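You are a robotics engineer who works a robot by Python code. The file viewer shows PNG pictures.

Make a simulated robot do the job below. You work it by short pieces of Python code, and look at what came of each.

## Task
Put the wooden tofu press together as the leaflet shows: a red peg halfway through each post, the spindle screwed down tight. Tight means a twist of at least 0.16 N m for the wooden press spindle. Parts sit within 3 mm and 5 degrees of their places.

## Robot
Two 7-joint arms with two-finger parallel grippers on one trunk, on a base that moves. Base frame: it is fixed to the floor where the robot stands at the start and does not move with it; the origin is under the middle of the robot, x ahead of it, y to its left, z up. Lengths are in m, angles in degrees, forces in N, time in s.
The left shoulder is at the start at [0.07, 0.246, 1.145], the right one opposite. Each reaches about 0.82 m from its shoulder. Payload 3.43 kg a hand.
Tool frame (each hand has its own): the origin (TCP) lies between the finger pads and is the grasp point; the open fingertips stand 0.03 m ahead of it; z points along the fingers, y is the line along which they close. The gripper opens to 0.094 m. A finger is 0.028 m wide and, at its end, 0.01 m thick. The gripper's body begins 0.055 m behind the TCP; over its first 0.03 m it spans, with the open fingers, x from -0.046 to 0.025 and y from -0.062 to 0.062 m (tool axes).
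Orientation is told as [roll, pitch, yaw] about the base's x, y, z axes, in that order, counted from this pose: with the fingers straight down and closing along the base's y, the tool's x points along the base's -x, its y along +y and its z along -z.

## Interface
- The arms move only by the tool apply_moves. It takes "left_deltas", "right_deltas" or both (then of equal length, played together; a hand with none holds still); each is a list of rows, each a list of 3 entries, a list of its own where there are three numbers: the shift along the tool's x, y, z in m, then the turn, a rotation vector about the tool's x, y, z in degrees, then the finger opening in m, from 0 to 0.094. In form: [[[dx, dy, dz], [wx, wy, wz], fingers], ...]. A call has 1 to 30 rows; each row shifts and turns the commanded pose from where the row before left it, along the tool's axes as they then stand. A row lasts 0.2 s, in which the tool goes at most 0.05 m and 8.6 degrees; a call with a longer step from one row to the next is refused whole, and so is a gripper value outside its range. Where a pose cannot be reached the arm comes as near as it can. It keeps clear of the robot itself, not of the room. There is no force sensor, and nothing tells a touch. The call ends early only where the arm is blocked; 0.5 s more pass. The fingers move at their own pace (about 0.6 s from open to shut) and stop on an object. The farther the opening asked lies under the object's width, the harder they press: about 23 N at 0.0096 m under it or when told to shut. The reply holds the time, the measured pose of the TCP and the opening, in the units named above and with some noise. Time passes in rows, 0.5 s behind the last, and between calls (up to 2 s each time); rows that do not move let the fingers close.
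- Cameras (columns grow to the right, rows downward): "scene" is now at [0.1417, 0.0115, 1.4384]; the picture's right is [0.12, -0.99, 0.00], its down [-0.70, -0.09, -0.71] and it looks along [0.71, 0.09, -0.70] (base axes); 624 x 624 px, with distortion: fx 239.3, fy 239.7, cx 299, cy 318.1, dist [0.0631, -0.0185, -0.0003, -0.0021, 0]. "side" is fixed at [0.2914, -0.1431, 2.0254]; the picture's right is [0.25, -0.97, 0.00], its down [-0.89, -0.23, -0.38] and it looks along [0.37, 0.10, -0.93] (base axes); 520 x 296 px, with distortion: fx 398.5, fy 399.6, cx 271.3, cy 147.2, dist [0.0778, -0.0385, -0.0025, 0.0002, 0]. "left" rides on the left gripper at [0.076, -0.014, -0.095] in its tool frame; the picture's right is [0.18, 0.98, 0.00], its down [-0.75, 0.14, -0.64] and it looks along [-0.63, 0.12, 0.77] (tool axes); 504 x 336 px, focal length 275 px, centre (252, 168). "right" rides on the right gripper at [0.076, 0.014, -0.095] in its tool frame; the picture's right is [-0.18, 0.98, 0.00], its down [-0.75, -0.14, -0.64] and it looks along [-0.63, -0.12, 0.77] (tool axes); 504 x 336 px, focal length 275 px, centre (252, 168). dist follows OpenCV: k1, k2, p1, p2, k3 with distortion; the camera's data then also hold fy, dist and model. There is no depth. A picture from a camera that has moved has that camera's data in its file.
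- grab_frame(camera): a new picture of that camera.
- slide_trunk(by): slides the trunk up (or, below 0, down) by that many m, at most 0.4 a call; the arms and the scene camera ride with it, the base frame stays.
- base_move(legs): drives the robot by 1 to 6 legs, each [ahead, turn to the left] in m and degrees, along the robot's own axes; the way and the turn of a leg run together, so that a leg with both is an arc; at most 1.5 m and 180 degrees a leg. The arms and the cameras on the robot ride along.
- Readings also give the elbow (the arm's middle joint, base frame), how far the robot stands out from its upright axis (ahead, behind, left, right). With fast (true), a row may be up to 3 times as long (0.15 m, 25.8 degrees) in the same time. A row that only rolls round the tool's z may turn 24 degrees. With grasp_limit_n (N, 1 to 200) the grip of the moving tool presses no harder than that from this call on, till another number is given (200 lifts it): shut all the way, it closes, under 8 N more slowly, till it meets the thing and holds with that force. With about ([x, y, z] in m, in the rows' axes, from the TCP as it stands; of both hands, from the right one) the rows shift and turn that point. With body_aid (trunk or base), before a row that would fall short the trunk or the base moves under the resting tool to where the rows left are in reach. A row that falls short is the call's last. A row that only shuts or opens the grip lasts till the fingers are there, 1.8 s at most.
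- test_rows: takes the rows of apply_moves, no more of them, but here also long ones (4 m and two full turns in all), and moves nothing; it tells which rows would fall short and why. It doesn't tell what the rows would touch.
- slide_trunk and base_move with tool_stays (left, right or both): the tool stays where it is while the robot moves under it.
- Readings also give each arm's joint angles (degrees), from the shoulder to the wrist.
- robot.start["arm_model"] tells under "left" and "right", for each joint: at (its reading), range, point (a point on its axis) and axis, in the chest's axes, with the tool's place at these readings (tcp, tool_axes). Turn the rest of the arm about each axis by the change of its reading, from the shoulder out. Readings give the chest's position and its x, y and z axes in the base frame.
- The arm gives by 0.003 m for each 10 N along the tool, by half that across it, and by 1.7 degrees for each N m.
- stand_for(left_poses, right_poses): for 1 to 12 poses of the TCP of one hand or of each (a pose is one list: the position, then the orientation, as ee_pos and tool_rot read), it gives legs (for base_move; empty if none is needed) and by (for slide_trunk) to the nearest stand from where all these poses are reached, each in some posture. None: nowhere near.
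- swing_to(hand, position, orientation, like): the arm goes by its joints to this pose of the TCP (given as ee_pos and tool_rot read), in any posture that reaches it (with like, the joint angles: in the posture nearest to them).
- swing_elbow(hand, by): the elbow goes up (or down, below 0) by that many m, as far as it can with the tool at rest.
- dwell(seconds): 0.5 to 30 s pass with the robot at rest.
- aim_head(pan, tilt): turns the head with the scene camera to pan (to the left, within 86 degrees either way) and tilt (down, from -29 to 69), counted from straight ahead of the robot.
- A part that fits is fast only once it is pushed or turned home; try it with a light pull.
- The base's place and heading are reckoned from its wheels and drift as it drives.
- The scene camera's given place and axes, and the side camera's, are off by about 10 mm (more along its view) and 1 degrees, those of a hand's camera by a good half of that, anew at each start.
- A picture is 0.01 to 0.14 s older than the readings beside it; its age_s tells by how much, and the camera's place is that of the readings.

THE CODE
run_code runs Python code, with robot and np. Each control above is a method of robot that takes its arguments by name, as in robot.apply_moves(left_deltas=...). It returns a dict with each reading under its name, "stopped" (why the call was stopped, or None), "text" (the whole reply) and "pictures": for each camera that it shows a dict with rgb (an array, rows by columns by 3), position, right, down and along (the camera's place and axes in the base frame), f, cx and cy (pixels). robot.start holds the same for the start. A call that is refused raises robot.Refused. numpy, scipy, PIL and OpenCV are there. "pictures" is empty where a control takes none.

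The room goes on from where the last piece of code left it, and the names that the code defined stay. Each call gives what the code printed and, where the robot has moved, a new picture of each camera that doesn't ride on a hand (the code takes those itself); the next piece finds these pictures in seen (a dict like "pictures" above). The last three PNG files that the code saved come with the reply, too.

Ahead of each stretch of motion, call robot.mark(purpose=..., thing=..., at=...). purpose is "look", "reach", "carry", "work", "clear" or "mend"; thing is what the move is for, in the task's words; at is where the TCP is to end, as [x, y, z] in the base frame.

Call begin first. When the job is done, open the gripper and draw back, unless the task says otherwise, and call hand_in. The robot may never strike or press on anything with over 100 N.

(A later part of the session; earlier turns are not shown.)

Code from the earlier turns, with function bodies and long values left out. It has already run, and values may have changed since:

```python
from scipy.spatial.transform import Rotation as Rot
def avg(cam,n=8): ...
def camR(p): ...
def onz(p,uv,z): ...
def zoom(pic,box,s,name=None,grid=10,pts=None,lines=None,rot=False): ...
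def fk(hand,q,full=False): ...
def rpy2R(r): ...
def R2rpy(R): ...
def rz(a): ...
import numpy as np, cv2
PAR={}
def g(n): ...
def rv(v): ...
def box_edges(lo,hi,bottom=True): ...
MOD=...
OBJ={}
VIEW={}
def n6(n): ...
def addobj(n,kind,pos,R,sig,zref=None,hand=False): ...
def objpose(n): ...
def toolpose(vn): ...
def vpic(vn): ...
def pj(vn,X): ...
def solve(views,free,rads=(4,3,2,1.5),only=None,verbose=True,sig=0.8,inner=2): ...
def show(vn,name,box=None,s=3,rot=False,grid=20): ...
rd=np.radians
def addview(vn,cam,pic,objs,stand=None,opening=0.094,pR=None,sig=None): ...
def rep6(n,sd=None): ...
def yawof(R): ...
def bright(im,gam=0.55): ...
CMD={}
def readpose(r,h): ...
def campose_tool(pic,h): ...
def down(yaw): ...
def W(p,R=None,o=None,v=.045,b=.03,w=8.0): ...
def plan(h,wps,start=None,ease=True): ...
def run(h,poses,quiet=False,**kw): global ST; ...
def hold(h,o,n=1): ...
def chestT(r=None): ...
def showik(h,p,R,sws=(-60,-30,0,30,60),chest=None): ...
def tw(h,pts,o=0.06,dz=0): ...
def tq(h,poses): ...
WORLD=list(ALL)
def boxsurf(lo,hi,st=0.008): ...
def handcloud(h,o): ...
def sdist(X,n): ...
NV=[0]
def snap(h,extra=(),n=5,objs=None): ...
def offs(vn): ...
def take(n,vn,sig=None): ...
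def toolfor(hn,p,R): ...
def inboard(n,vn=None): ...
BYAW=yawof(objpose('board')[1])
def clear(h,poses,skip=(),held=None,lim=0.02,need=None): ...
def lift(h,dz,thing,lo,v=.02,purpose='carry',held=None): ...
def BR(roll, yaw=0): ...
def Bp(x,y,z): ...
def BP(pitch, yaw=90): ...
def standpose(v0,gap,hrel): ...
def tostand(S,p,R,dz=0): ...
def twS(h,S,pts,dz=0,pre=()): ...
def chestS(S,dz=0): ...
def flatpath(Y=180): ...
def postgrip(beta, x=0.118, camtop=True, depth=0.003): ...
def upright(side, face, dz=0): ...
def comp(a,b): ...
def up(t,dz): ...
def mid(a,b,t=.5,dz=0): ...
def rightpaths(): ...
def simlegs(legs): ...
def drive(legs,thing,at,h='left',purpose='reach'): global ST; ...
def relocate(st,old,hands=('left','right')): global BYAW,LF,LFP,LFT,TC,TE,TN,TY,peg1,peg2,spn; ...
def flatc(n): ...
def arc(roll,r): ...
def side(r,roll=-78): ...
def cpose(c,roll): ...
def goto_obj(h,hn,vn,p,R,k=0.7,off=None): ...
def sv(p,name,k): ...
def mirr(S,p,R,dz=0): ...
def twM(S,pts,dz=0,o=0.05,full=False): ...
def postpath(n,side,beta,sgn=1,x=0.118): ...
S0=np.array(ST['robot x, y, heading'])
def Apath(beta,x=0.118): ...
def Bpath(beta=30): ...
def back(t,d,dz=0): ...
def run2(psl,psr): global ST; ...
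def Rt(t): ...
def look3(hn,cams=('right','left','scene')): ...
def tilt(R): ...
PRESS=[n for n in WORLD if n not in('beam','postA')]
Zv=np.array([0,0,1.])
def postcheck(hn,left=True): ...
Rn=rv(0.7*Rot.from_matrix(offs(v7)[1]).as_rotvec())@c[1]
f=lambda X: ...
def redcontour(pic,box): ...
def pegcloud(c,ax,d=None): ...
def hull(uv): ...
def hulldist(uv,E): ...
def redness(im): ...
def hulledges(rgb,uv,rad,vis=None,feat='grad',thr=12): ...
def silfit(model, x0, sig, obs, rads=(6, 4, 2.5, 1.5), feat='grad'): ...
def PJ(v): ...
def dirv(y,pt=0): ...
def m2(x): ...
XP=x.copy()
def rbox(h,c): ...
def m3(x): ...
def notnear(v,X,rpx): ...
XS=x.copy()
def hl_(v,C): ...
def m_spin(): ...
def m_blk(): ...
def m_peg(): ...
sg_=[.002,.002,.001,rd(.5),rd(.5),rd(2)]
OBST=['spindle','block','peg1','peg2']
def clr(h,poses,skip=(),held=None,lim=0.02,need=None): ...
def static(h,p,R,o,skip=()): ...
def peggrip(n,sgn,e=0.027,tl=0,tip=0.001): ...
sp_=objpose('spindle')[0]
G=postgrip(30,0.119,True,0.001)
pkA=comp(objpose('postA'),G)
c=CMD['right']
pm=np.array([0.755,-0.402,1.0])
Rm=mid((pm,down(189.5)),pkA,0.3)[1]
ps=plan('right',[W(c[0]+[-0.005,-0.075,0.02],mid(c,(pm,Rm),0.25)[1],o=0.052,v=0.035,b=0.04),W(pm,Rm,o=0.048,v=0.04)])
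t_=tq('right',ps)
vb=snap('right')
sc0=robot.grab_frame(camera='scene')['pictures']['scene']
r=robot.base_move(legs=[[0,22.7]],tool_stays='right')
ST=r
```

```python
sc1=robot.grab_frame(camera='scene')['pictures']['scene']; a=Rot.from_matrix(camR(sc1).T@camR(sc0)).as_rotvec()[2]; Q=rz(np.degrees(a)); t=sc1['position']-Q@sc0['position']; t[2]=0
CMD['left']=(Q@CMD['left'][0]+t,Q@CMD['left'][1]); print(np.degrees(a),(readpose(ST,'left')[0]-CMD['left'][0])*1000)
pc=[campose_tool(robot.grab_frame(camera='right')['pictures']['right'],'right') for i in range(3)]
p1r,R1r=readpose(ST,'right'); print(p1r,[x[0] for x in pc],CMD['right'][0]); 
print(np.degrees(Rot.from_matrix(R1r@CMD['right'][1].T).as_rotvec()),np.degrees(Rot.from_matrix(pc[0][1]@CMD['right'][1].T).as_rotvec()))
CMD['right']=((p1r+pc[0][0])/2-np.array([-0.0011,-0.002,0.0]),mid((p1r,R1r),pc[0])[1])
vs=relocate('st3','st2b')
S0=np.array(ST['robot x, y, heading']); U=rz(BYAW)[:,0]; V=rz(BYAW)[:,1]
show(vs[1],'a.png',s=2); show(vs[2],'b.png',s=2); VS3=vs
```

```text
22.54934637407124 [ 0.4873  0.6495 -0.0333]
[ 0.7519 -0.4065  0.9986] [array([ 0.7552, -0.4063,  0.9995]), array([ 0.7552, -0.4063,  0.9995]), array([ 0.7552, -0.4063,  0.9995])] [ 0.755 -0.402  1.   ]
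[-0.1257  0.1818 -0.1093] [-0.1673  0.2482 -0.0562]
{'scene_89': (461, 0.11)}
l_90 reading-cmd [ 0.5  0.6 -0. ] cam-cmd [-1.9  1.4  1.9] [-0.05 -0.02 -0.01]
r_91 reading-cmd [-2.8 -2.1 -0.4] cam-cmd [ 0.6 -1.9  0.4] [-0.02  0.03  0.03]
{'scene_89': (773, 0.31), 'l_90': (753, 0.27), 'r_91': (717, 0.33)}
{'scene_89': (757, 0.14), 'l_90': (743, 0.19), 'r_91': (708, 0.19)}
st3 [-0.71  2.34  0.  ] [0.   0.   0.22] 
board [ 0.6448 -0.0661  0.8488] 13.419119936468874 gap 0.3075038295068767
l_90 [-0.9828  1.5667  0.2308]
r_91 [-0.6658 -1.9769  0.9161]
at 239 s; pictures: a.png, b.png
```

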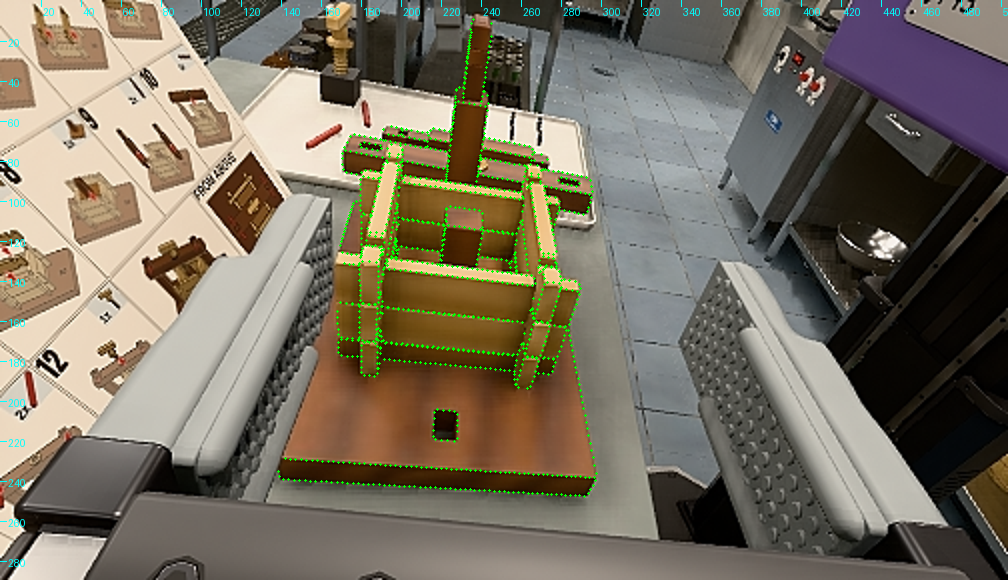

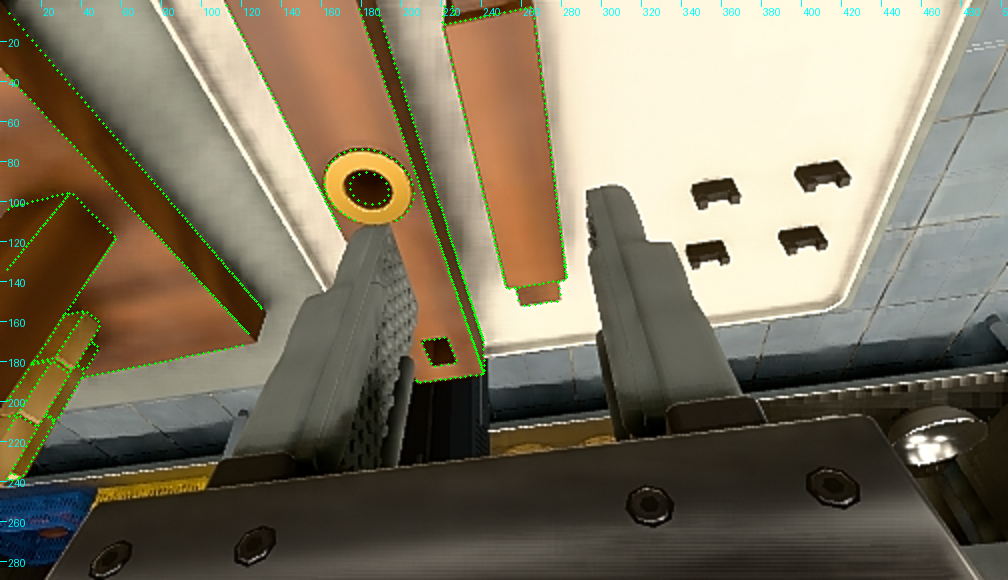

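```python
vs=VS3+[vb]
solve(vs,sum([n6(x) for x in vs+['postA','beam','postR']],[])+['pL'],rads=(2,1.5)); print(PAR['pL'],inboard('postR')[0],tilt(objpose('postR')[1]))
PAR['pL']=(PAR['pL']+0.1435)/2
solve(vs,sum([n6(x) for x in vs+['postA','beam','postR']],[]),rads=(1.5,)); print(PAR['pL'],inboard('postR')[0],tilt(objpose('postR')[1]))
dp,dR=offs(VS3[2]); print(dp*1000,np.degrees(Rot.from_matrix(dR).as_rotvec()))
G=postgrip(30,0.116,True,-0.002); pkA=comp(objpose('postA'),G); print(static('right',*pkA,0.044,()))
pl=comp(upright(1,-1,0),G); hi=up(pl,0.145); a=up(pkA,0.1); m=mid(a,hi,.4); m=(np.array([m[0][0],m[0][1],1.19]),m[1])
print(tw('right',[up(pkA,0.05),pkA,a,m,hi,pl,back(pl,0.045)]))
print(tw('right',[up(pkA,0.05),pkA,a,m,hi,up(pl,0.04),up(pl,-0.005),back(pl,0.045,0.01)]))
```

```text
{'scene_89': (760, 0.13), 'l_90': (702, 0.18), 'r_91': (709, 0.17), 'r_88': (719, 0.17)}
0.1437091726669795 [  -0.  -127.5    0.4] [0.11 0.05 0.31]
{'scene_89': (762, 0.13), 'l_90': (700, 0.18), 'r_91': (710, 0.17), 'r_88': (721, 0.17)}
0.14360458633348974 [  -0.  -127.5    0.5] [0.12 0.05 0.34]
[-0.8991 -1.7968  0.8799] [0.02   0.0438 0.0024]
{'beam': 5.9, 'postA': 4.5, 'peg1': 36.0}
every row is in reach
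every row is in reach
at 239 s; pictures: scene, side
```

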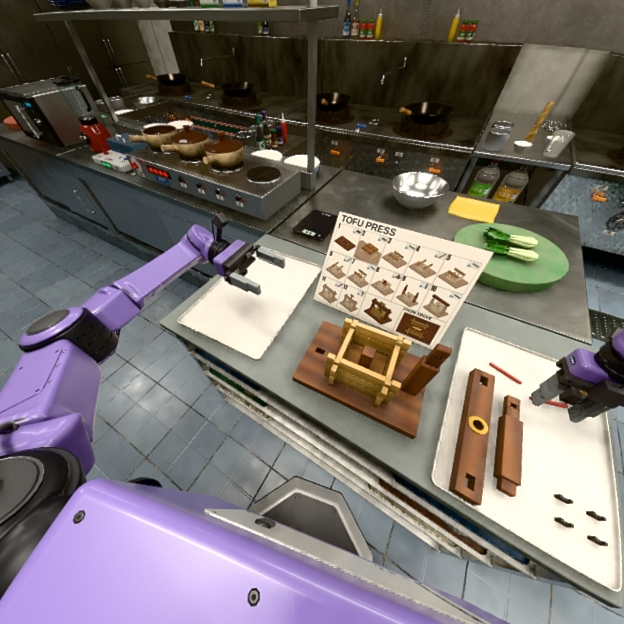

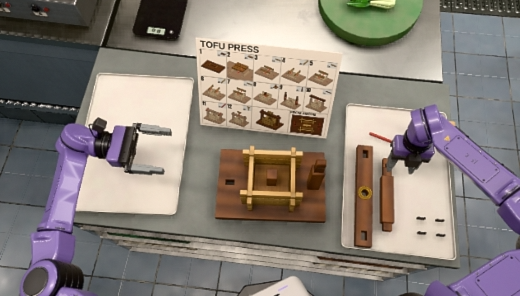

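```python
off=np.array([-0.0011,-0.0017,0.0004]); tgt=pkA[0]-off
ps=plan('right',[W(tgt+[0,0,0.04],pkA[1],o=0.045,v=0.032,b=0.02),W(tgt,pkA[1],v=0.016)])
t_=tq('right',ps); print(len(ps),t_); assert t_.startswith('every'); clr('right',[(p+off,R,o) for p,R,o in ps],need=3)
robot.mark(purpose='reach',thing='post',at=[float(x) for x in tgt])
run('right',ps)
v2=snap('right'); solve([v2],n6(v2),rads=(4,3,2,1.5))
tp,tR=toolpose(v2); p,R=objpose('postA'); print('tool in post',(R.T@(tp-p)*1000).round(1),G[0]*1000,offs(v2)[0]*1000)
show(v2,'a.png',s=2)
```

```text
7 every row is in reach
clearance {'hand/beam': (5.4, 6), 'hand/postA': (5.0, 4), 'hand/tray': (5.3, 6)}
t 240.9 right [ 0.7536 -0.4073  0.8617] err mm [-0.5  0.2  0. ] deg [ 0.1  -0.08  0.08] open 0.0454 q [91.3, 52.7, 52.3, 71.9, 87.4, 99.4, -6.9] chest z 1.2227 
r_92 reading-cmd [-0.5  0.2  0. ] cam-cmd [ 0.4 -1.9  0.3] [0.06 0.01 0.18]
{'r_92': (553, 0.22)}
tool in post [131.2   0.4  23.6] [131.       0.      23.9808] [-0.958  -1.3185  0.0304]
at 241 s; pictures: scene, side, a.png
```

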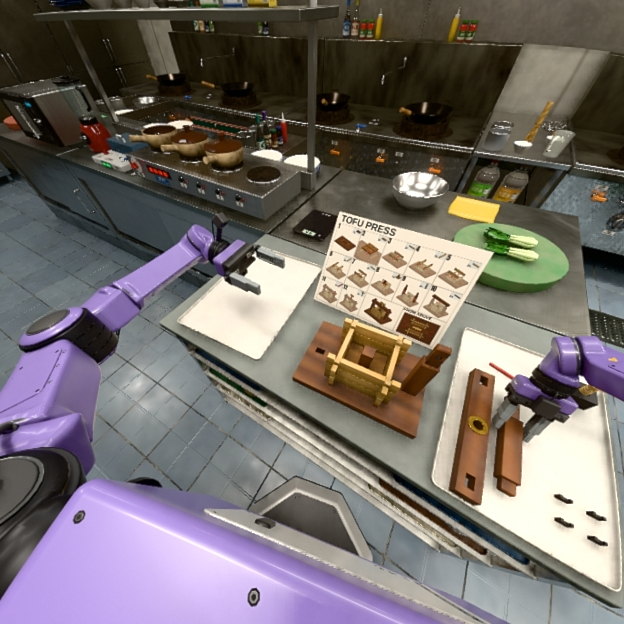

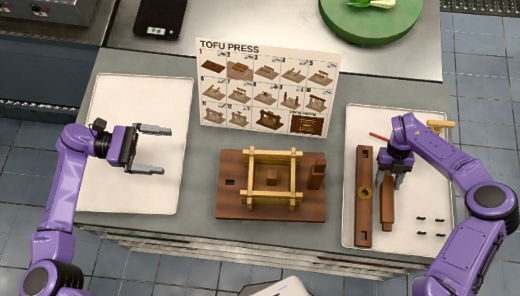

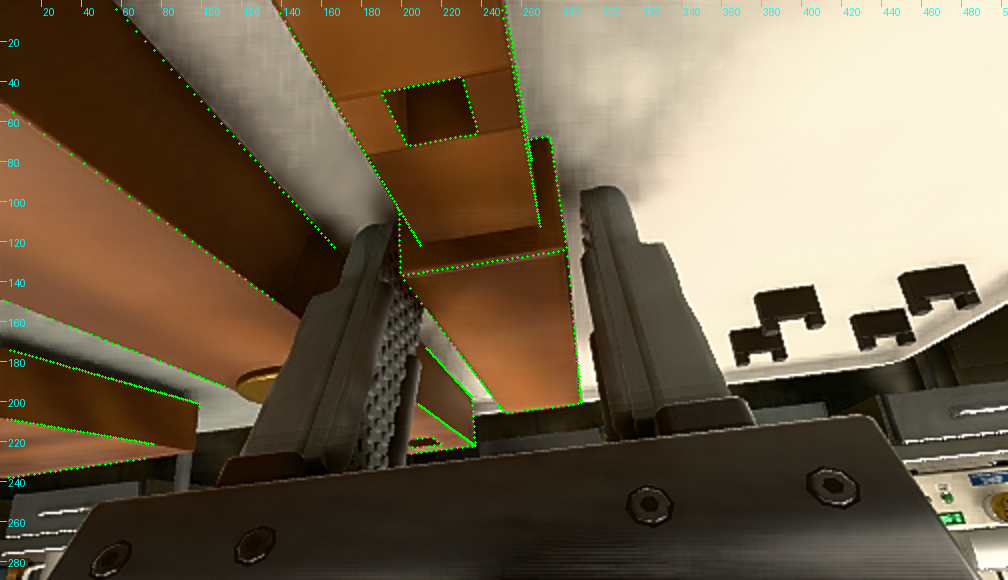

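```python
run('right',hold('right',0.018,1))
hn=take('postA',v2,sig=[.002,.001,.002,rd(1),rd(2),rd(1)]); OBJ[hn]['pos'][1]=0
lift('right',0.07,'post',0.03,v=0.025)
v3=snap('right',[hn]); solve([v3],n6(v3)+n6(hn),rads=(5,3,2,1.5)); rep6(hn); print(objpose(hn)[0]*1000, offs(v3)[0]*1000)
OFFR=np.array([-0.002,-0.0015,0.0003])
hov=toolfor(hn,*upright(1,-1,0.040)); hov=(hov[0]-OFFR,hov[1]); c=CMD['right']
Rt=lambda t:mid(c,hov,t)[1]
wps=[W([0.735,-0.36,1.08],Rt(0.12),v=0.04,b=0.06),W([0.685,-0.20,1.18],Rt(0.4),v=0.04,b=0.06),W([0.62,-0.02,1.16],Rt(0.85),v=0.04,b=0.05),W(hov[0]+[0,0.004,0.11],hov[1],v=0.03,b=0.03),W(hov[0],hov[1],v=0.025)]
ps=plan('right',wps); print(len(ps),tq('right',ps)); d=clr('right',ps,held=hn,lim=0.05)
```

```text
t 241.5 right [ 0.7537 -0.4072  0.8617] err mm [-0.4  0.3  0. ] deg [0.17 0.03 0.03] open 0.039 q [91.3, 52.7, 52.3, 71.8, 87.5, 99.5, -7.0] chest z 1.2227 
postA_h [-102.     0.1   85.9]
t 242.9 right [ 0.7517 -0.4062  0.9312] err mm [-2.4  1.3 -0.5] deg [ 0.19 -0.07  0.13] open 0.0356 q [102.5, 57.0, 50.1, 79.1, 83.6, 108.3, -7.8] chest z 1.2227 
r_93 reading-cmd [-2.4  1.3 -0.5] cam-cmd [-1.7 -1.  -0.7] [ 0.05 -0.08  0.08]
{'r_93': (464, 0.19)}
postA_h [ 0.68  1.13 -0.7 ] [ 0.13  0.35 -0.67] 
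[-101.2755    1.1253   85.1912] [-0.6735 -0.7608 -0.3732]
22 every row is in reach
clearance {'load/postR': (40.7, 10), 'load/L5n': (48.2, 15), 'load/L5f': (45.7, 21), 'load/L4l': (44.3, 21), 'load/L3f': (46.8, 21), 'load/L3n': (48.8, 21), 'load/board': (18.3, 21), 'load/L2l': (44.3, 21), 'load/L1f': (45.4, 21), 'load/tray': (43.3, 21), 'load/L1n': (49.8, 21)}
at 243 s; pictures: scene, side
```

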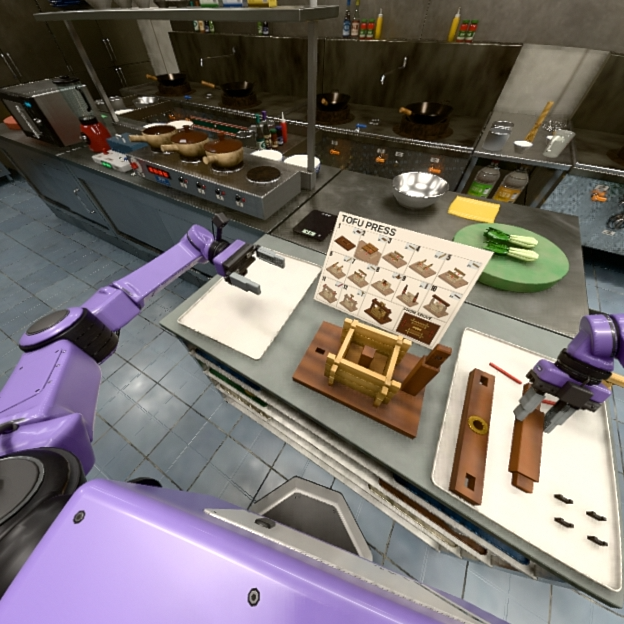

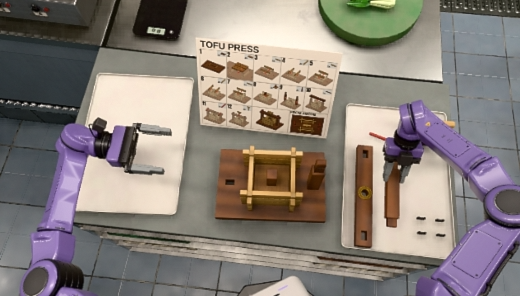

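```python
robot.mark(purpose='carry',thing='post',at=[float(x) for x in hov[0]])
run('right',ps); print(ST['right_elbow'])
v4,v4l=postcheck(hn); show(v4,'a.png',s=2); show(v4l,'b.png',box=(130,0,330,260),s=4)
```

```text
t 247.8 right [0.5945 0.0553 1.0195] err mm [-0.6  0.2  0.6] deg [ 0.16 -0.03 -0.21] open 0.0186 q [112.5, -14.2, 57.1, 96.3, 25.4, 100.1, 100.4] chest z 1.2224 
[0.5433, -0.2325, 1.315]
r_94 reading-cmd [-0.6  0.2  0.6] cam-cmd [ 0.4 -2.2 -0.3] [ 0.13 -0.06 -0.26]
l_95 reading-cmd [ 0.2  1.1 -0.1] cam-cmd [-2.2  1.9  1.8] [-0.05 -0.03  0.01]
{'r_94': (647, 0.32)}
postA_h [-1.16  1.68 -1.93] [ 0.17 -0.61 -0.9 ] 
right view [ -2.4 128.2  39.9] [ 0.88  0.05 -0.17] offs [-2.7 -1.2  1.2]
{'l_95': (488, 0.24)}
left view [ -1.6 128.1  38.6] [ 0.42 -0.09 -0.31]
at 248 s; pictures: scene, side, a.png, b.png
```

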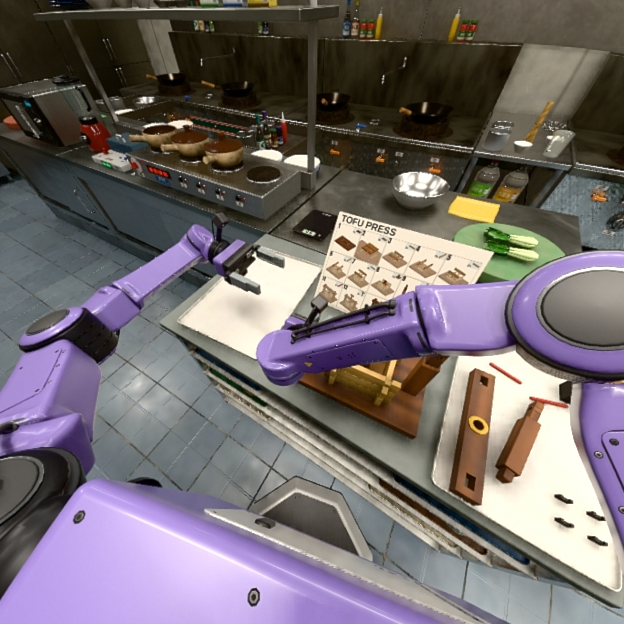

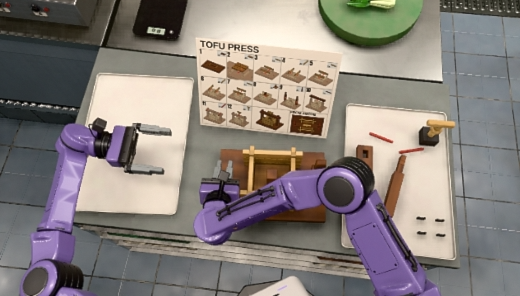

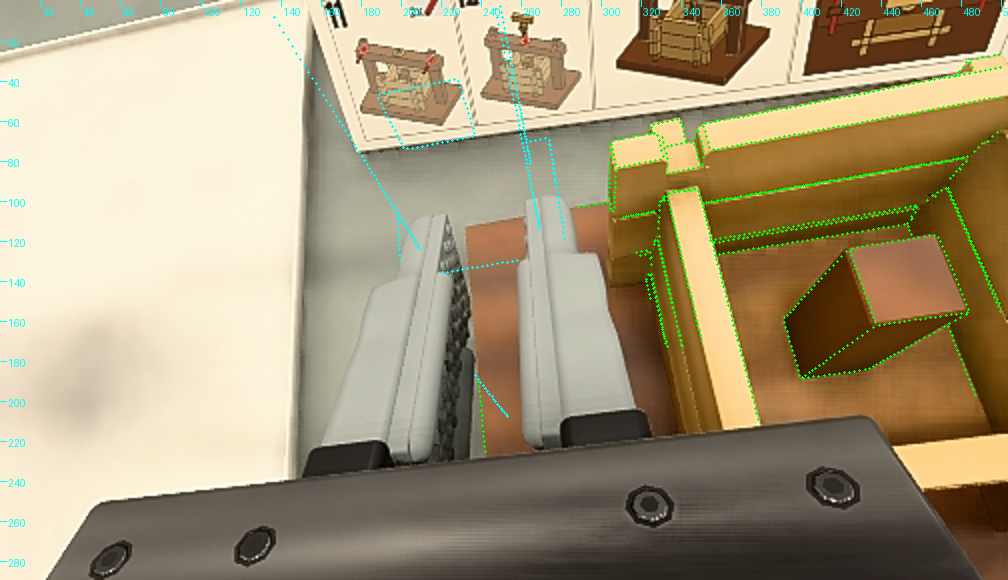

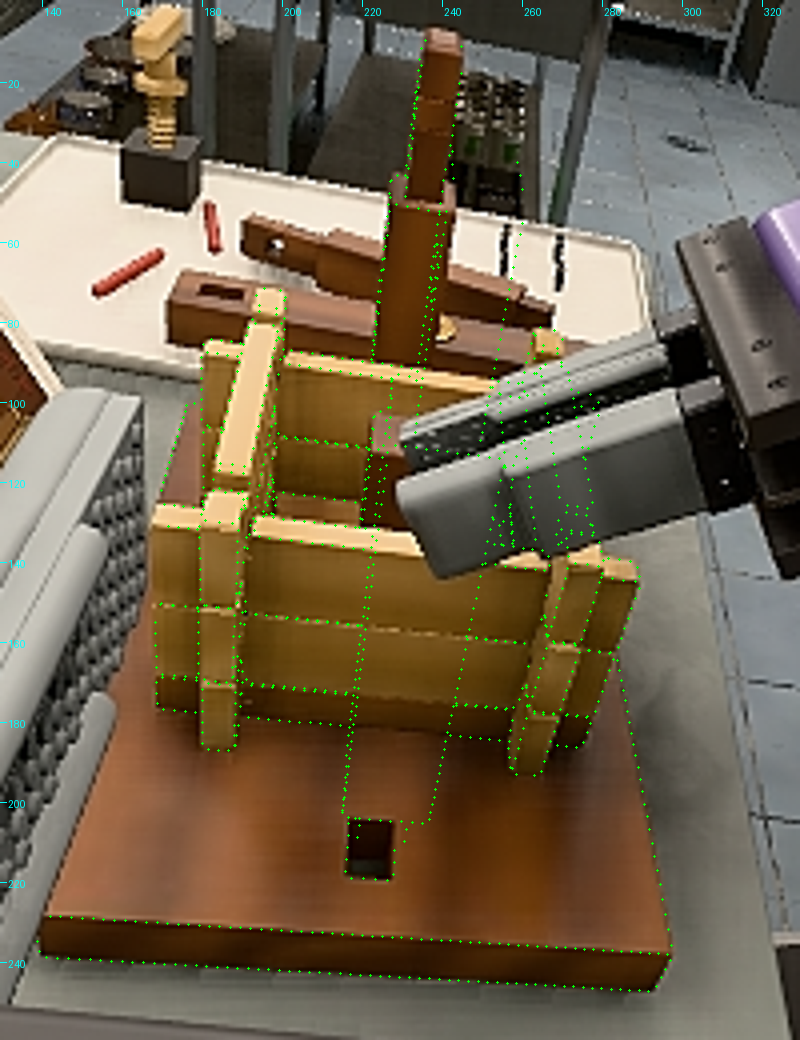

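```python
NV[0]+=1; sn='scene_%d'%NV[0]; addview(sn,'scene',avg('scene',8)[0],WORLD,sig=[.001]*3+[rd(.1)]*3)
VIEW[v4l]['objs']=list(WORLD)
sd=avg('side',10)[0]
ps_=vpic(sn); zc=g('ztray')+0.0176
zoom(ps_,(480,350,590,500),7,'a.png')
top=onz(ps_,(539,402),zc+0.008); bot=onz(ps_,(502,481),zc); print(top,bot,np.linalg.norm(top-bot))
ax=(top-bot); ax[2]=0; ax/=np.linalg.norm(ax); mid_=(top+bot)/2; org=mid_-ax*(0.2285/2-0.0236); org[2]=zc
Rn=np.c_[ax,Zv,np.cross(ax,Zv)]
addobj('postA2','post',org,Rn,[.006,.006,.001,rd(.5),rd(.5),rd(4)]); WORLD.append('postA2')
for v in (sn,v4l): VIEW[v]['objs']=list(WORLD)
solve([sn],n6(sn),rads=(3,2),only=PRESS+['beam'])
solve([sn,v4l],n6('postA2'),rads=(6,4,3,2,1.5),only=['postA2']); print(objpose('postA2')[0],yawof(objpose('postA2')[1]))
solve([sn,v4l],n6('postA2')+n6('beam')+n6(sn),rads=(3,2,1.5),only=['postA2','beam','board']); rep6('beam'); rep6('postA2')
show(sn,'b.png',box=(440,340,590,510),s=6)
```

```text
[[ 0.8482 -0.4439  0.8494]] [[ 0.6157 -0.4222  0.8414]] 0.23371938509315354
Traceback (most recent call last):
  File "code120", line 7, in <module>
    ax=(top-bot); ax[2]=0; ax/=np.linalg.norm(ax); mid_=(top+bot)/2; org=mid_-ax*(0.2285/2-0.0236); org[2]=zc
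                  ~~^^^
IndexError: index 2 is out of bounds for axis 0 with size 1
at 248 s; pictures: a.png
```

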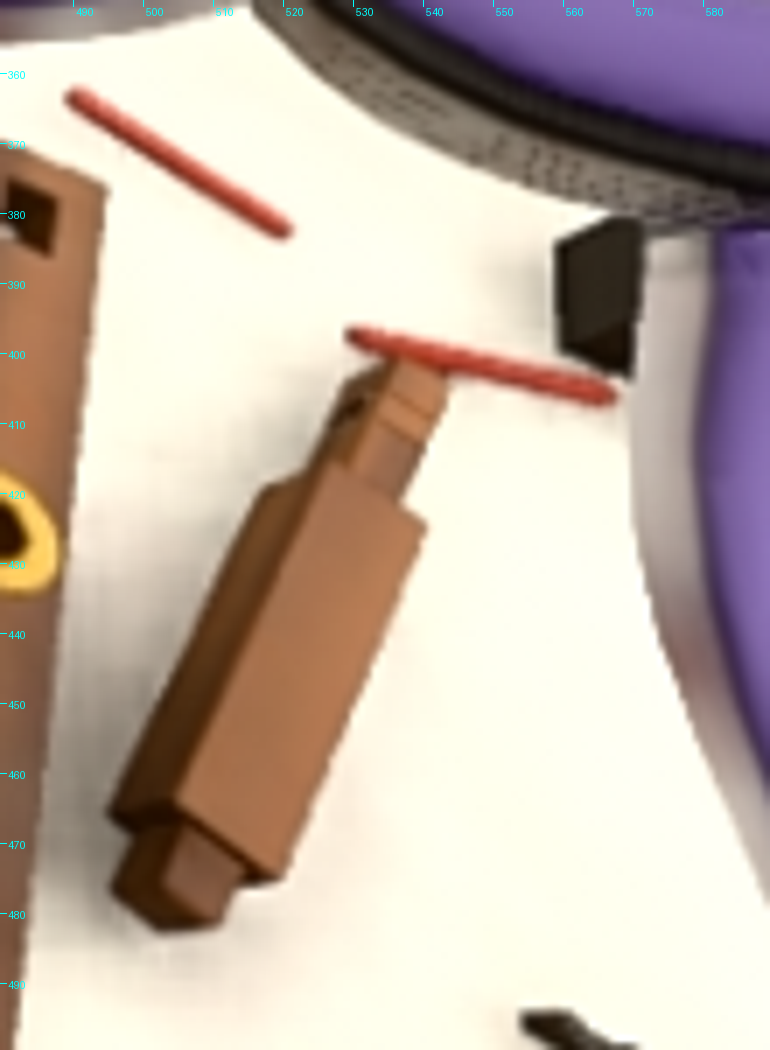

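```python
top=top[0]; bot=bot[0]
ax=(top-bot); ax[2]=0; ax/=np.linalg.norm(ax); mid_=(top+bot)/2; org=mid_-ax*(0.2285/2-0.0236); org[2]=zc
Rn=np.c_[ax,Zv,np.cross(ax,Zv)]
addobj('postA2','post',org,Rn,[.006,.006,.001,rd(.5),rd(.5),rd(4)]); WORLD.append('postA2')
for v in (sn,v4l): VIEW[v]['objs']=list(WORLD)
solve([sn],n6(sn),rads=(3,2),only=['board','beam'])
solve([sn,v4l],n6('postA2'),rads=(6,4,3,2,1.5),only=['postA2']); print(objpose('postA2')[0],yawof(objpose('postA2')[1]))
solve([sn,v4l],n6('postA2')+n6('beam')+n6(sn),rads=(3,2,1.5),only=['postA2','beam','board']); rep6('beam'); rep6('postA2')
show(sn,'b.png',box=(440,340,590,510),s=6)
for n in ('peg1','peg2'):
    c,R=objpose(n); print(n,pj(sn,np.array([c-R[:,0]*.04,c+R[:,0]*.04])).round(1))
```

```text
{'scene_96': (284, 0.09)}
{'scene_96': (94, 0.12), 'l_95': (51, 0.05)}
[ 0.6417 -0.4251  0.8411] -5.675071818135964
{'scene_96': (377, 0.09), 'l_95': (315, 0.15)}
beam [0.11 0.   0.  ] [0.   0.   0.02] 
postA2 [ 0.32 -0.82 -0.36] [ 0.23  0.18 -0.31] 
peg1 [[521.2 383.2]
 [489.4 362.9]]
peg2 [[566.4 406.2]
 [529.5 397.7]]
at 248 s; pictures: b.png
```

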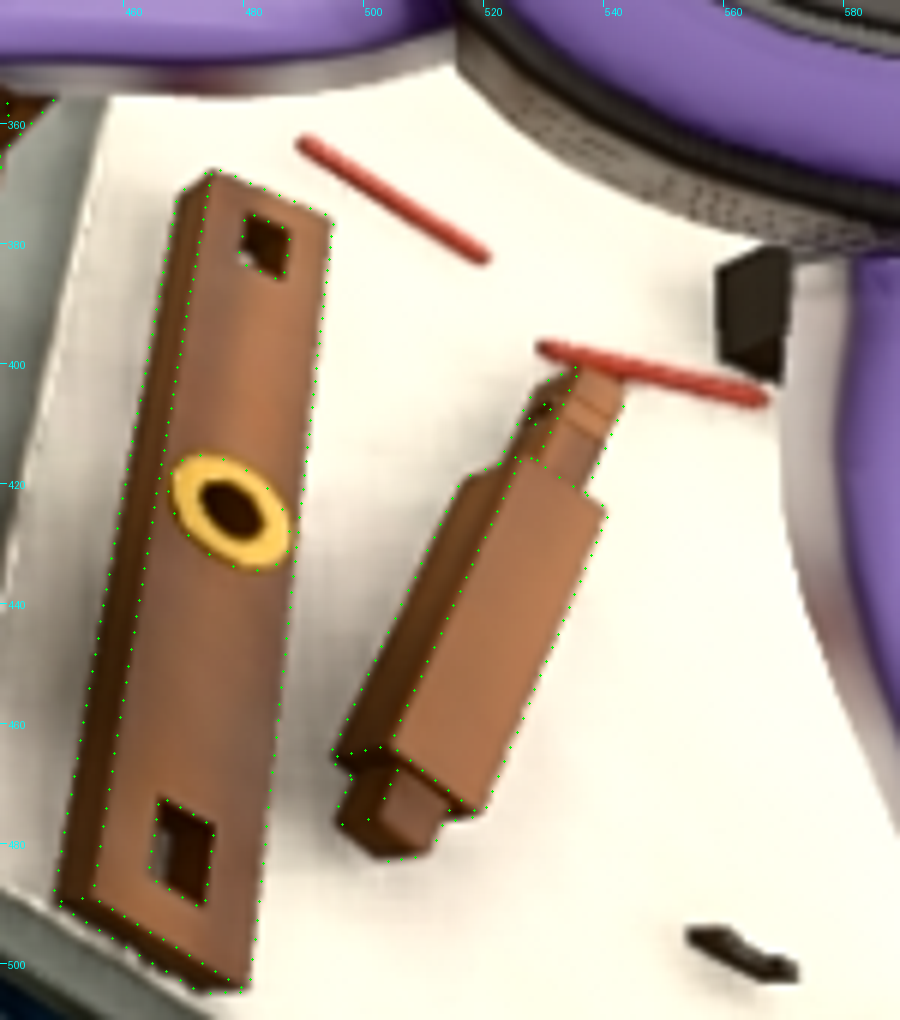

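```python
def drawtool(vview,tp,tR,box,s,name,extra=()):
    L=[]
    def seg(a,b): uv=pj(vview,np.array([a,b])@tR.T+tp); L.append((uv[0],uv[1]))
    for z in (-.055,-.085,-.11,-.15,-.19,-.23): seg((-.06,0,z),(.12,0,z))
    for x in (-.05,0,.05,.1): seg((x,0,.03),(x,0,-.25))
    b=dict(VIEW[vview]['pic']); b['rgb']=bright(b['rgb'],0.65)
    return zoom(b,box,s,name,lines=L)
tp,tR=toolpose('r_83'); drawtool('l_84',tp,tR,(230,0,430,140),6,'a.png')
tp,tR=toolpose('r_67'); drawtool('l_68',tp,tR,(210,0,320,85),10,'b.png')
tp,tR=toolpose(v4); drawtool(v4l,tp,tR,(220,0,504,220),4,'c.png')
```

```text
at 248 s; pictures: a.png, b.png, c.png
```

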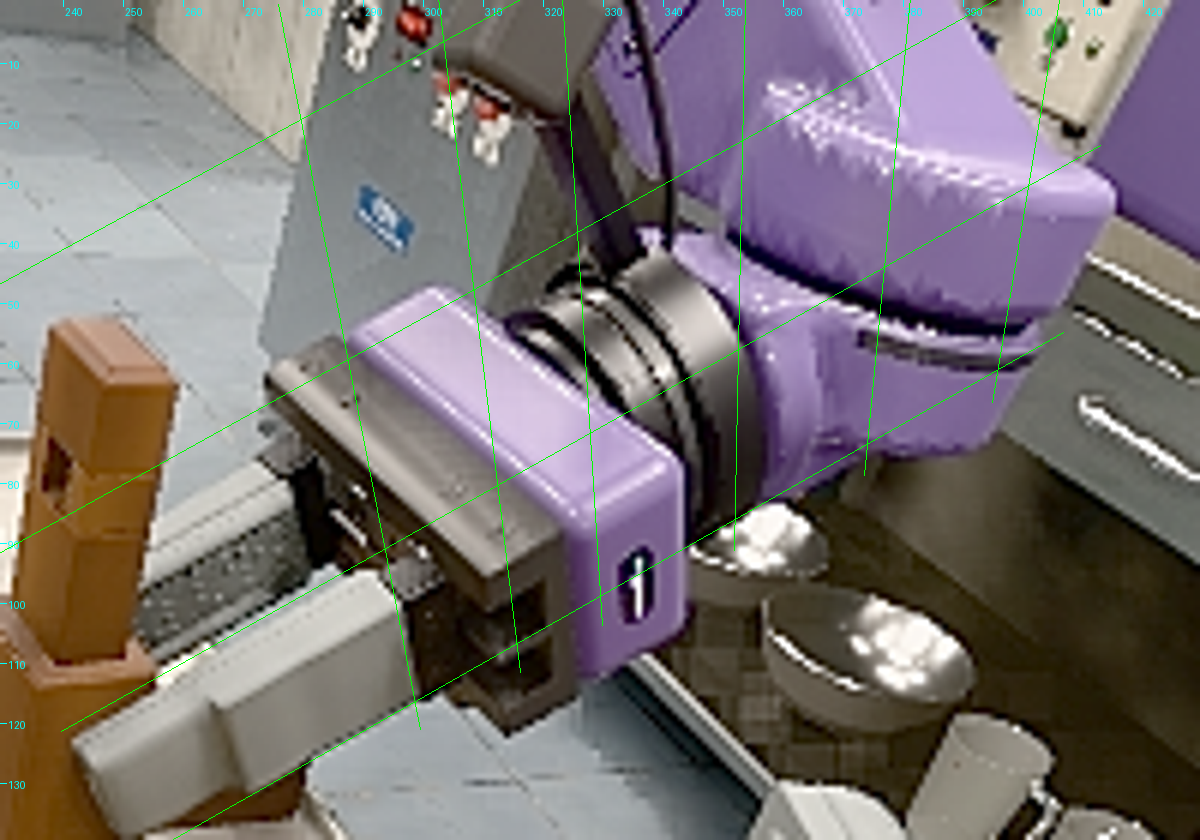

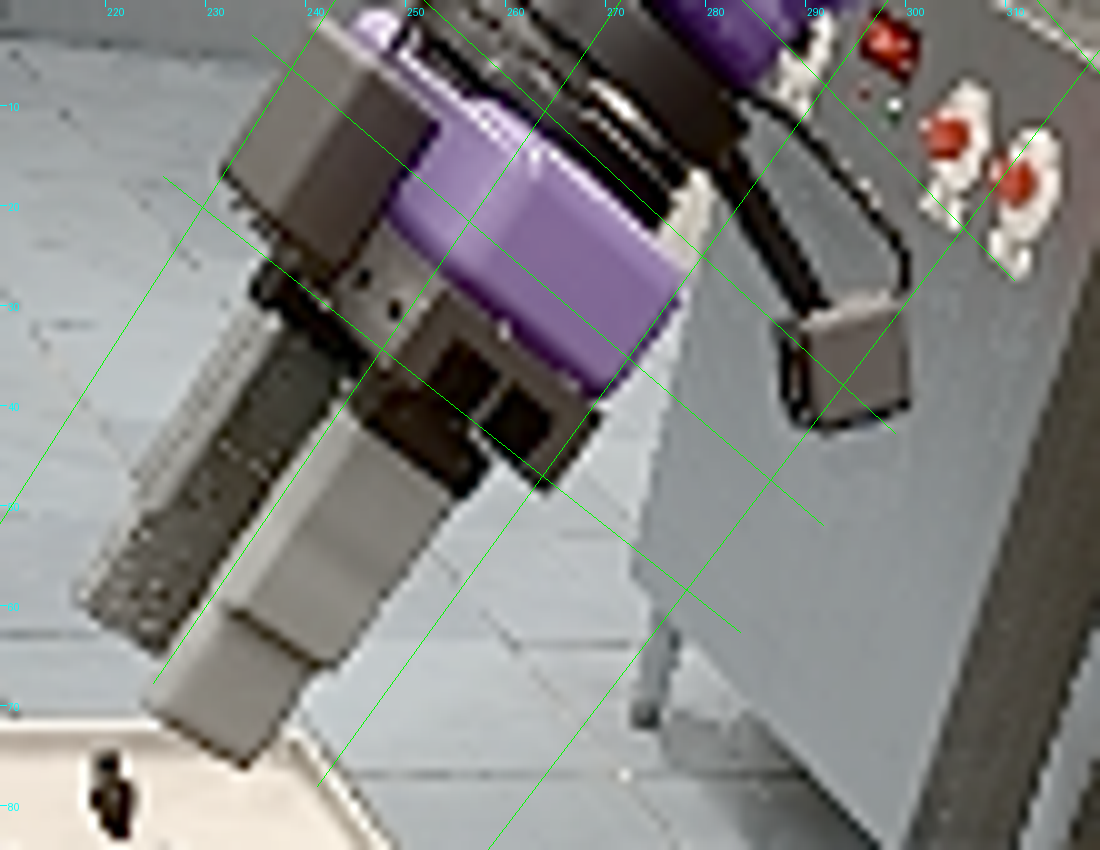

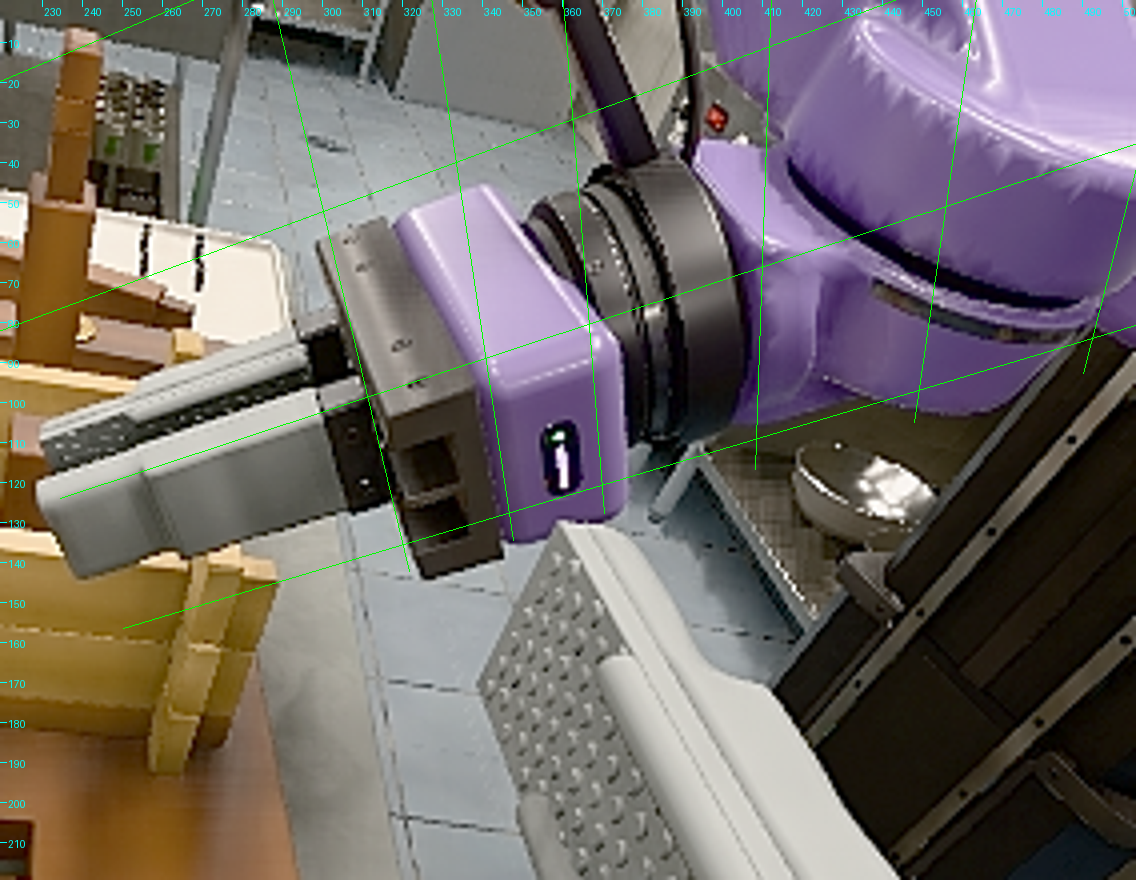

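```python
def handcloud(h,o):
    sg=-1 if h=='left' else 1; B_=[]
    for e in(-1,1):
        for lo,hi in [((-.014,o/2,.008),(.014,o/2+.010,.03)),((-.0145,o/2,-.055),(.0145,o/2+.019,.008))]:
            X=boxsurf(lo,hi,.005); X[:,1]*=e; B_.append(X)
    B_+=[boxsurf((-.025,-.064,-.11),(.025,.064,-.055),.008),boxsurf((-.046,-.03,-.10),(-.025,.062,-.055),.008),boxsurf((-.046,-.062,-.10),(-.025,.03,-.055),.008),
        boxsurf((.070,sg*.014-.019,-.14),(.115,sg*.014+.019,-.090),.008),boxsurf((.03,-.008,-.15),(.08,sg*.014+.012 if sg>0 else .008,-.115),.008),boxsurf((-.038,-.038,-.2),(.038,.038,-.11),.012)]
    return np.vstack(B_)
def sidegrip(beta,x,depth=-0.002):
    b=rd(beta); z=np.array([-np.sin(b),-np.cos(b),0]); xt=np.array([-np.cos(b),np.sin(b),0])
    return np.array([x,depth,0])-0.03*z,np.c_[xt,np.cross(z,xt),z]
def wristd(t,names): 
    w=(t[0]-0.19*t[1][:,2])[None]; return {n:round(float(sdist(w,n)[0])*1000) for n in names}
for beta,x in [(38,0.115),(40,0.11),(42,0.105),(45,0.10)]:
    G=sidegrip(beta,x); pk=comp(objpose('postA2'),G); pl=comp(upright(1,1,0),G)
    print(beta,x,'pick',static('right',*pk,0.05,('postA2',)),wristd(pk,['spindle']),'place',static('right',*pl,0.04),wristd(pl,['postR']))
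G=sidegrip(41,0.108); pk=comp(objpose('postA2'),G); pl=comp(upright(1,1,0),G)
print('pick',pk[0],R2rpy(pk[1])); showik('right',*pk,sws=(30,60,90))
print('place',pl[0],R2rpy(pl[1])); showik('right',*pl,sws=(30,60,90))
print('hi'); showik('right',*up(pl,0.15),sws=(30,60,90))
f=fk('right',np.array(ST['right_joint angles']),True); print(len(f),np.round(f[3],2))
```

```text
38 0.115 pick {'beam': 34.8, 'spindle': 27.5} {'spindle': 75} place {'L3n': 32.9, 'L4r': 18.4, 'L5f': 23.4, 'L5n': 21.8, 'folP': 16.9, 'postR': 35.1} {'postR': 85}
40 0.11 pick {'beam': 33.7, 'spindle': 24.4} {'spindle': 71} place {'L3n': 33.5, 'L4r': 18.8, 'L5f': 21.5, 'L5n': 20.8, 'folP': 17.3, 'postR': 35.7} {'postR': 90}
42 0.105 pick {'beam': 32.5, 'spindle': 21.6} {'spindle': 66} place {'L3n': 34.1, 'L4r': 19.4, 'L4l': 38.4, 'L5f': 20.0, 'L5n': 19.1, 'folP': 17.5, 'postR': 36.6} {'postR': 95}
45 0.1 pick {'beam': 31.5, 'spindle': 14.5} {'spindle': 58} place {'L3n': 36.9, 'L4r': 22.6, 'L4l': 36.8, 'L5f': 19.0, 'L5n': 18.1, 'folP': 19.5, 'postR': 38.3} {'postR': 103}
pick [ 0.7692 -0.4381  0.8613] [ 0.2787 41.1972 -5.4727]
   sw 30 [  92.   39.   27.   49.    9. -109.   48.] m 47 elbow [ 0.63 -0.49  1.2 ]
   sw 30 [ 92.  39.  27.  49. 119. 109. 158.] m 14 elbow [ 0.63 -0.49  1.2 ]
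   sw 60 [  79.   49.   62.   49.  -13. -119.   62.] m 45 elbow [ 0.61 -0.52  1.17]
   sw 60 [ 79.  49.  62.  49.  86. 119. 161.] m 11 elbow [ 0.61 -0.52  1.17]
   sw 90 [  59.   50.  105.   49.  -29. -137.   78.] m 27 elbow [ 0.59 -0.54  1.12]
   sw 90 [ 59.  50. 105.  49.  48. 137. 155.] m 17 elbow [ 0.59 -0.54  1.12]
place [0.6199 0.0384 0.9765] [  0.     -49.     103.4191]
   sw 30 [ 120.    4.   31.   96.   65.  -22. -121.] m 27 elbow [ 0.59 -0.32  1.35]
   sw 30 [ 120.    4.   31.   96. -126.   22.   48.] m 27 elbow [ 0.59 -0.32  1.35]
   sw 60 [104.  21.  54.  96. -31. -16. -47.] m 44 elbow [ 0.63 -0.39  1.27]
   sw 60 [104.  21.  54.  96. 141.  16. 125.] m 23 elbow [ 0.63 -0.39  1.27]
   sw 90 [ 79.  30.  83.  96. -73. -37. -14.] m 48 elbow [ 0.63 -0.43  1.17]
   sw 90 [ 79.  30.  83.  96.  88.  37. 147.] m 25 elbow [ 0.63 -0.43  1.17]
hi
   sw 30 [139.  10.  37. 100.  37. -30. -79.] m 31 elbow [ 0.55 -0.37  1.42]
   sw 30 [ 139.   10.   37.  100. -158.   29.   86.] m 6 elbow [ 0.55 -0.37  1.42]
   sw 60 [120.  26.  61. 100. -29. -31. -29.] m 44 elbow [ 0.61 -0.42  1.34]
   sw 60 [120.  26.  61. 100. 135.  31. 135.] m 29 elbow [ 0.61 -0.42  1.34]
   sw 90 [ 93.  32.  92. 100. -61. -52.  -3.] m 44 elbow [ 0.63 -0.44  1.23]
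   sw 90 [ 93.  32.  92. 100.  91.  52. 149.] m 23 elbow [ 0.63 -0.44  1.23]
4 [[ 0.   -1.    0.  ]
 [ 0.38  0.   -0.92]
 [ 0.9   0.25  0.37]
 [-0.44  0.53  0.72]
 [-0.08  0.78 -0.62]
 [-0.02 -0.14 -0.99]
 [ 0.85 -0.16 -0.5 ]]
at 248 s; pictures: none, as the robot has not moved
```

```python
G=sidegrip(39,0.113); pk=comp(objpose('postA2'),G); pl=comp(upright(1,1,0),G); c=CMD['right']
def YP(y,p): return rpy2R([0,p,y])
print(R2rpy(c[1]))
for nm,ys in [('down',(160,90,25)),('up',(220,280,330))]:
    go=[(c[0]+[0,0,0.10],YP(193,-45)),(np.array([0.64,-0.08,1.17]),YP(ys[0],-15)),(np.array([0.70,-0.25,1.15]),YP(ys[1],0)),(np.array([0.74,-0.40,1.03]),YP(ys[2],10)),up(pk,0.07),pk]
    print(nm,'go',tw('right',go))
    bk=[up(pk,0.08),(np.array([0.73,-0.36,1.09]),YP(15,25)),(np.array([0.68,-0.2,1.18]),YP(55,0)),(np.array([0.63,-0.02,1.16]),YP(95,-38)),up(pl,0.11),pl,back(pl,0.045)]
    print(nm,'all',tw('right',go+bk))
```

```text
[  -0.8015   59.7398 -167.6367]
down go right hand would fall short: row 1 (row 1: joint 2 at its end (1 is at the shoulder); short by 0.005 m and 5.0 degrees; another posture of the arm reaches the last pose; with 
down all right hand would fall short: row 1 (row 1: joint 2 at its end (1 is at the shoulder); short by 0.005 m and 5.0 degrees; another posture of the arm reaches the last pose; with 
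up go right hand would fall short: row 1, 5, 6 (row 1: joint 2 at its end (1 is at the shoulder); short by 0.005 m and 5.0 degrees; another posture of the arm reaches the last pose;
up all right hand would fall short: row 1, 5, 6, 7, 8, 9, 10, 11, 12, 13 (row 1: joint 2 at its end (1 is at the shoulder); short by 0.005 m and 5.0 degrees; another posture of the a
at 248 s; pictures: scene, side
```

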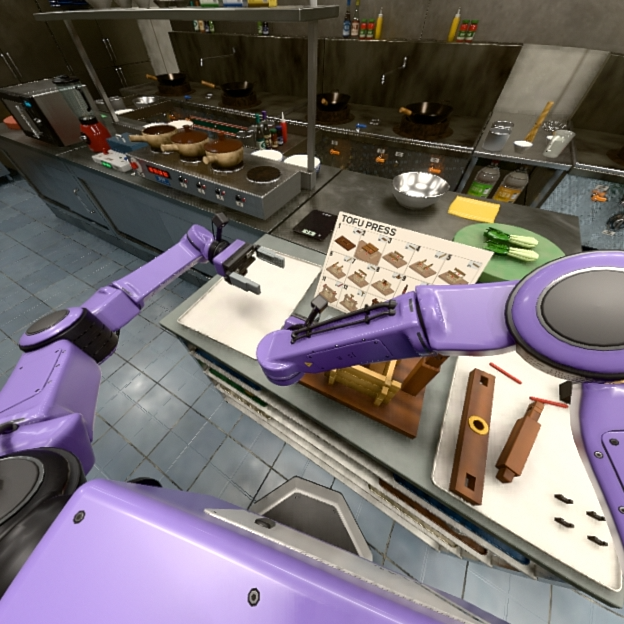

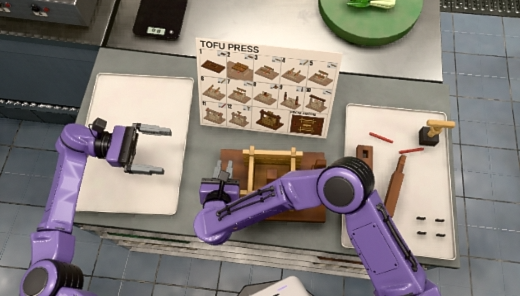

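```python
ys=(150,85,25)
go=[(c[0]+[0.01,-0.01,0.08],YP(185,45)),(np.array([0.645,-0.08,1.15]),YP(ys[0],20)),(np.array([0.70,-0.25,1.13]),YP(ys[1],10)),(np.array([0.75,-0.40,1.02]),YP(ys[2],22)),up(pk,0.07),pk]
print('go',tw('right',go))
bk=[up(pk,0.08),(np.array([0.74,-0.37,1.08]),YP(12,28)),(np.array([0.69,-0.2,1.18]),YP(50,2)),(np.array([0.635,-0.03,1.16]),YP(92,-38)),up(pl,0.12),up(pl,0.04),pl,up(pl,-0.004),back(pl,0.045)]
print('all',tw('right',go+bk))
wps=[W(p,R,o=0.056,v=0.045,b=0.05) for p,R in go[:4]]+[W(*go[4],v=0.03)]
wps[0]['o']=0.03
ps=plan('right',wps); print(len(ps),tq('right',ps)); d=clr('right',ps,lim=0.05)
print(min(float(sdist((p-0.19*R[:,2])[None],'postR')[0]) for p,R,o in ps),min(float(sdist((p-0.19*R[:,2])[None],'spindle')[0]) for p,R,o in ps))
```

```text
go every row is in reach
all every row is in reach
29 every row is in reach
clearance {'hand/postR': (49.5, 15), 'hand/postA2': (43.7, 28)}
0.23381589470674718 0.13742590014093012
at 248 s; pictures: scene, side
```

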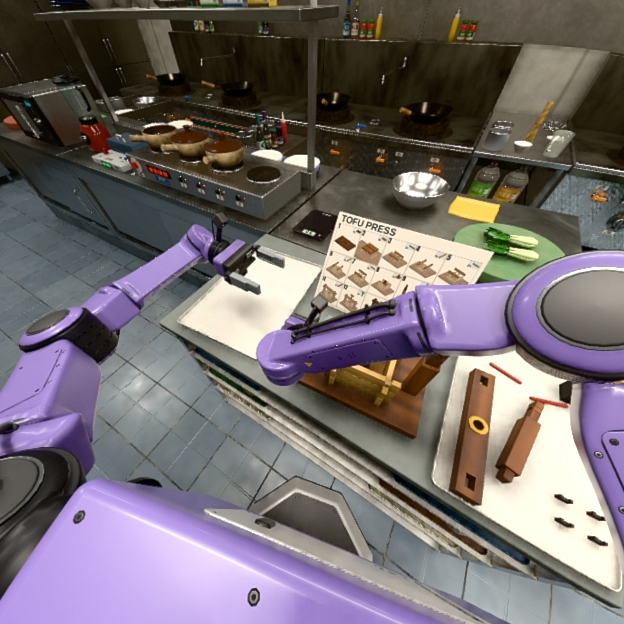

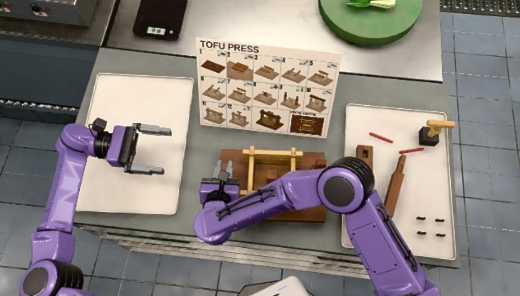

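```python
robot.mark(purpose='mend',thing='post',at=[float(x) for x in go[4][0]])
run('right',ps); print(ST['right_elbow'])
v1,v1l,v1s=look3(None)
solve([v1],n6(v1),rads=(5,3,2),only=['beam','postA2']); solve([v1,v1s,v1l,sn],n6(v1)+n6(v1s)+n6(v1l)+n6('postA2'),rads=(3,2,1.5)); rep6('postA2'); print(offs(v1)[0]*1000)
show(v1,'a.png',s=2); zoom(VIEW[v1l]['pic'],(100,0,300,110),6,'b.png')
q=np.array(ST['right_joint angles']); f=fk('right',q,True); cc_,Rc=chestT(); print('axis6',(Rc@f[3][5]).round(2),'wrist',(Rc@f[2][5]+cc_).round(3))
```

```text
t 254.3 right [ 0.7727 -0.4402  0.9321] err mm [-0.6 -1.7  0.2] deg [-0.04  0.11 -0.17] open 0.0566 q [86.4, 57.5, 68.7, 61.3, 75.0, 127.4, 164.2] chest z 1.2224 
[0.5962, -0.565, 1.1976]
r_97 reading-cmd [-0.6 -1.7  0.2] cam-cmd [ 0.1 -1.5  0.4] [-0.03 -0.01 -0.14]
l_98 reading-cmd [ 0.4  0.8 -0.1] cam-cmd [-2.   1.6  1.8] [-0.05 -0.02  0.01]
{'r_97': (378, 0.37)}
{'r_97': (377, 0.32), 'scene_99': (732, 0.12), 'l_98': (711, 0.19), 'scene_96': (496, 0.11)}
postA2 [-0.62  0.19  1.29] [ 0.98  0.21 -0.31] 
[-1.2979 -2.757   0.0358]
axis6 [-0.05  0.84 -0.53] wrist [ 0.891 -0.453  1.079]
at 254 s; pictures: scene, side, a.png, b.png
```

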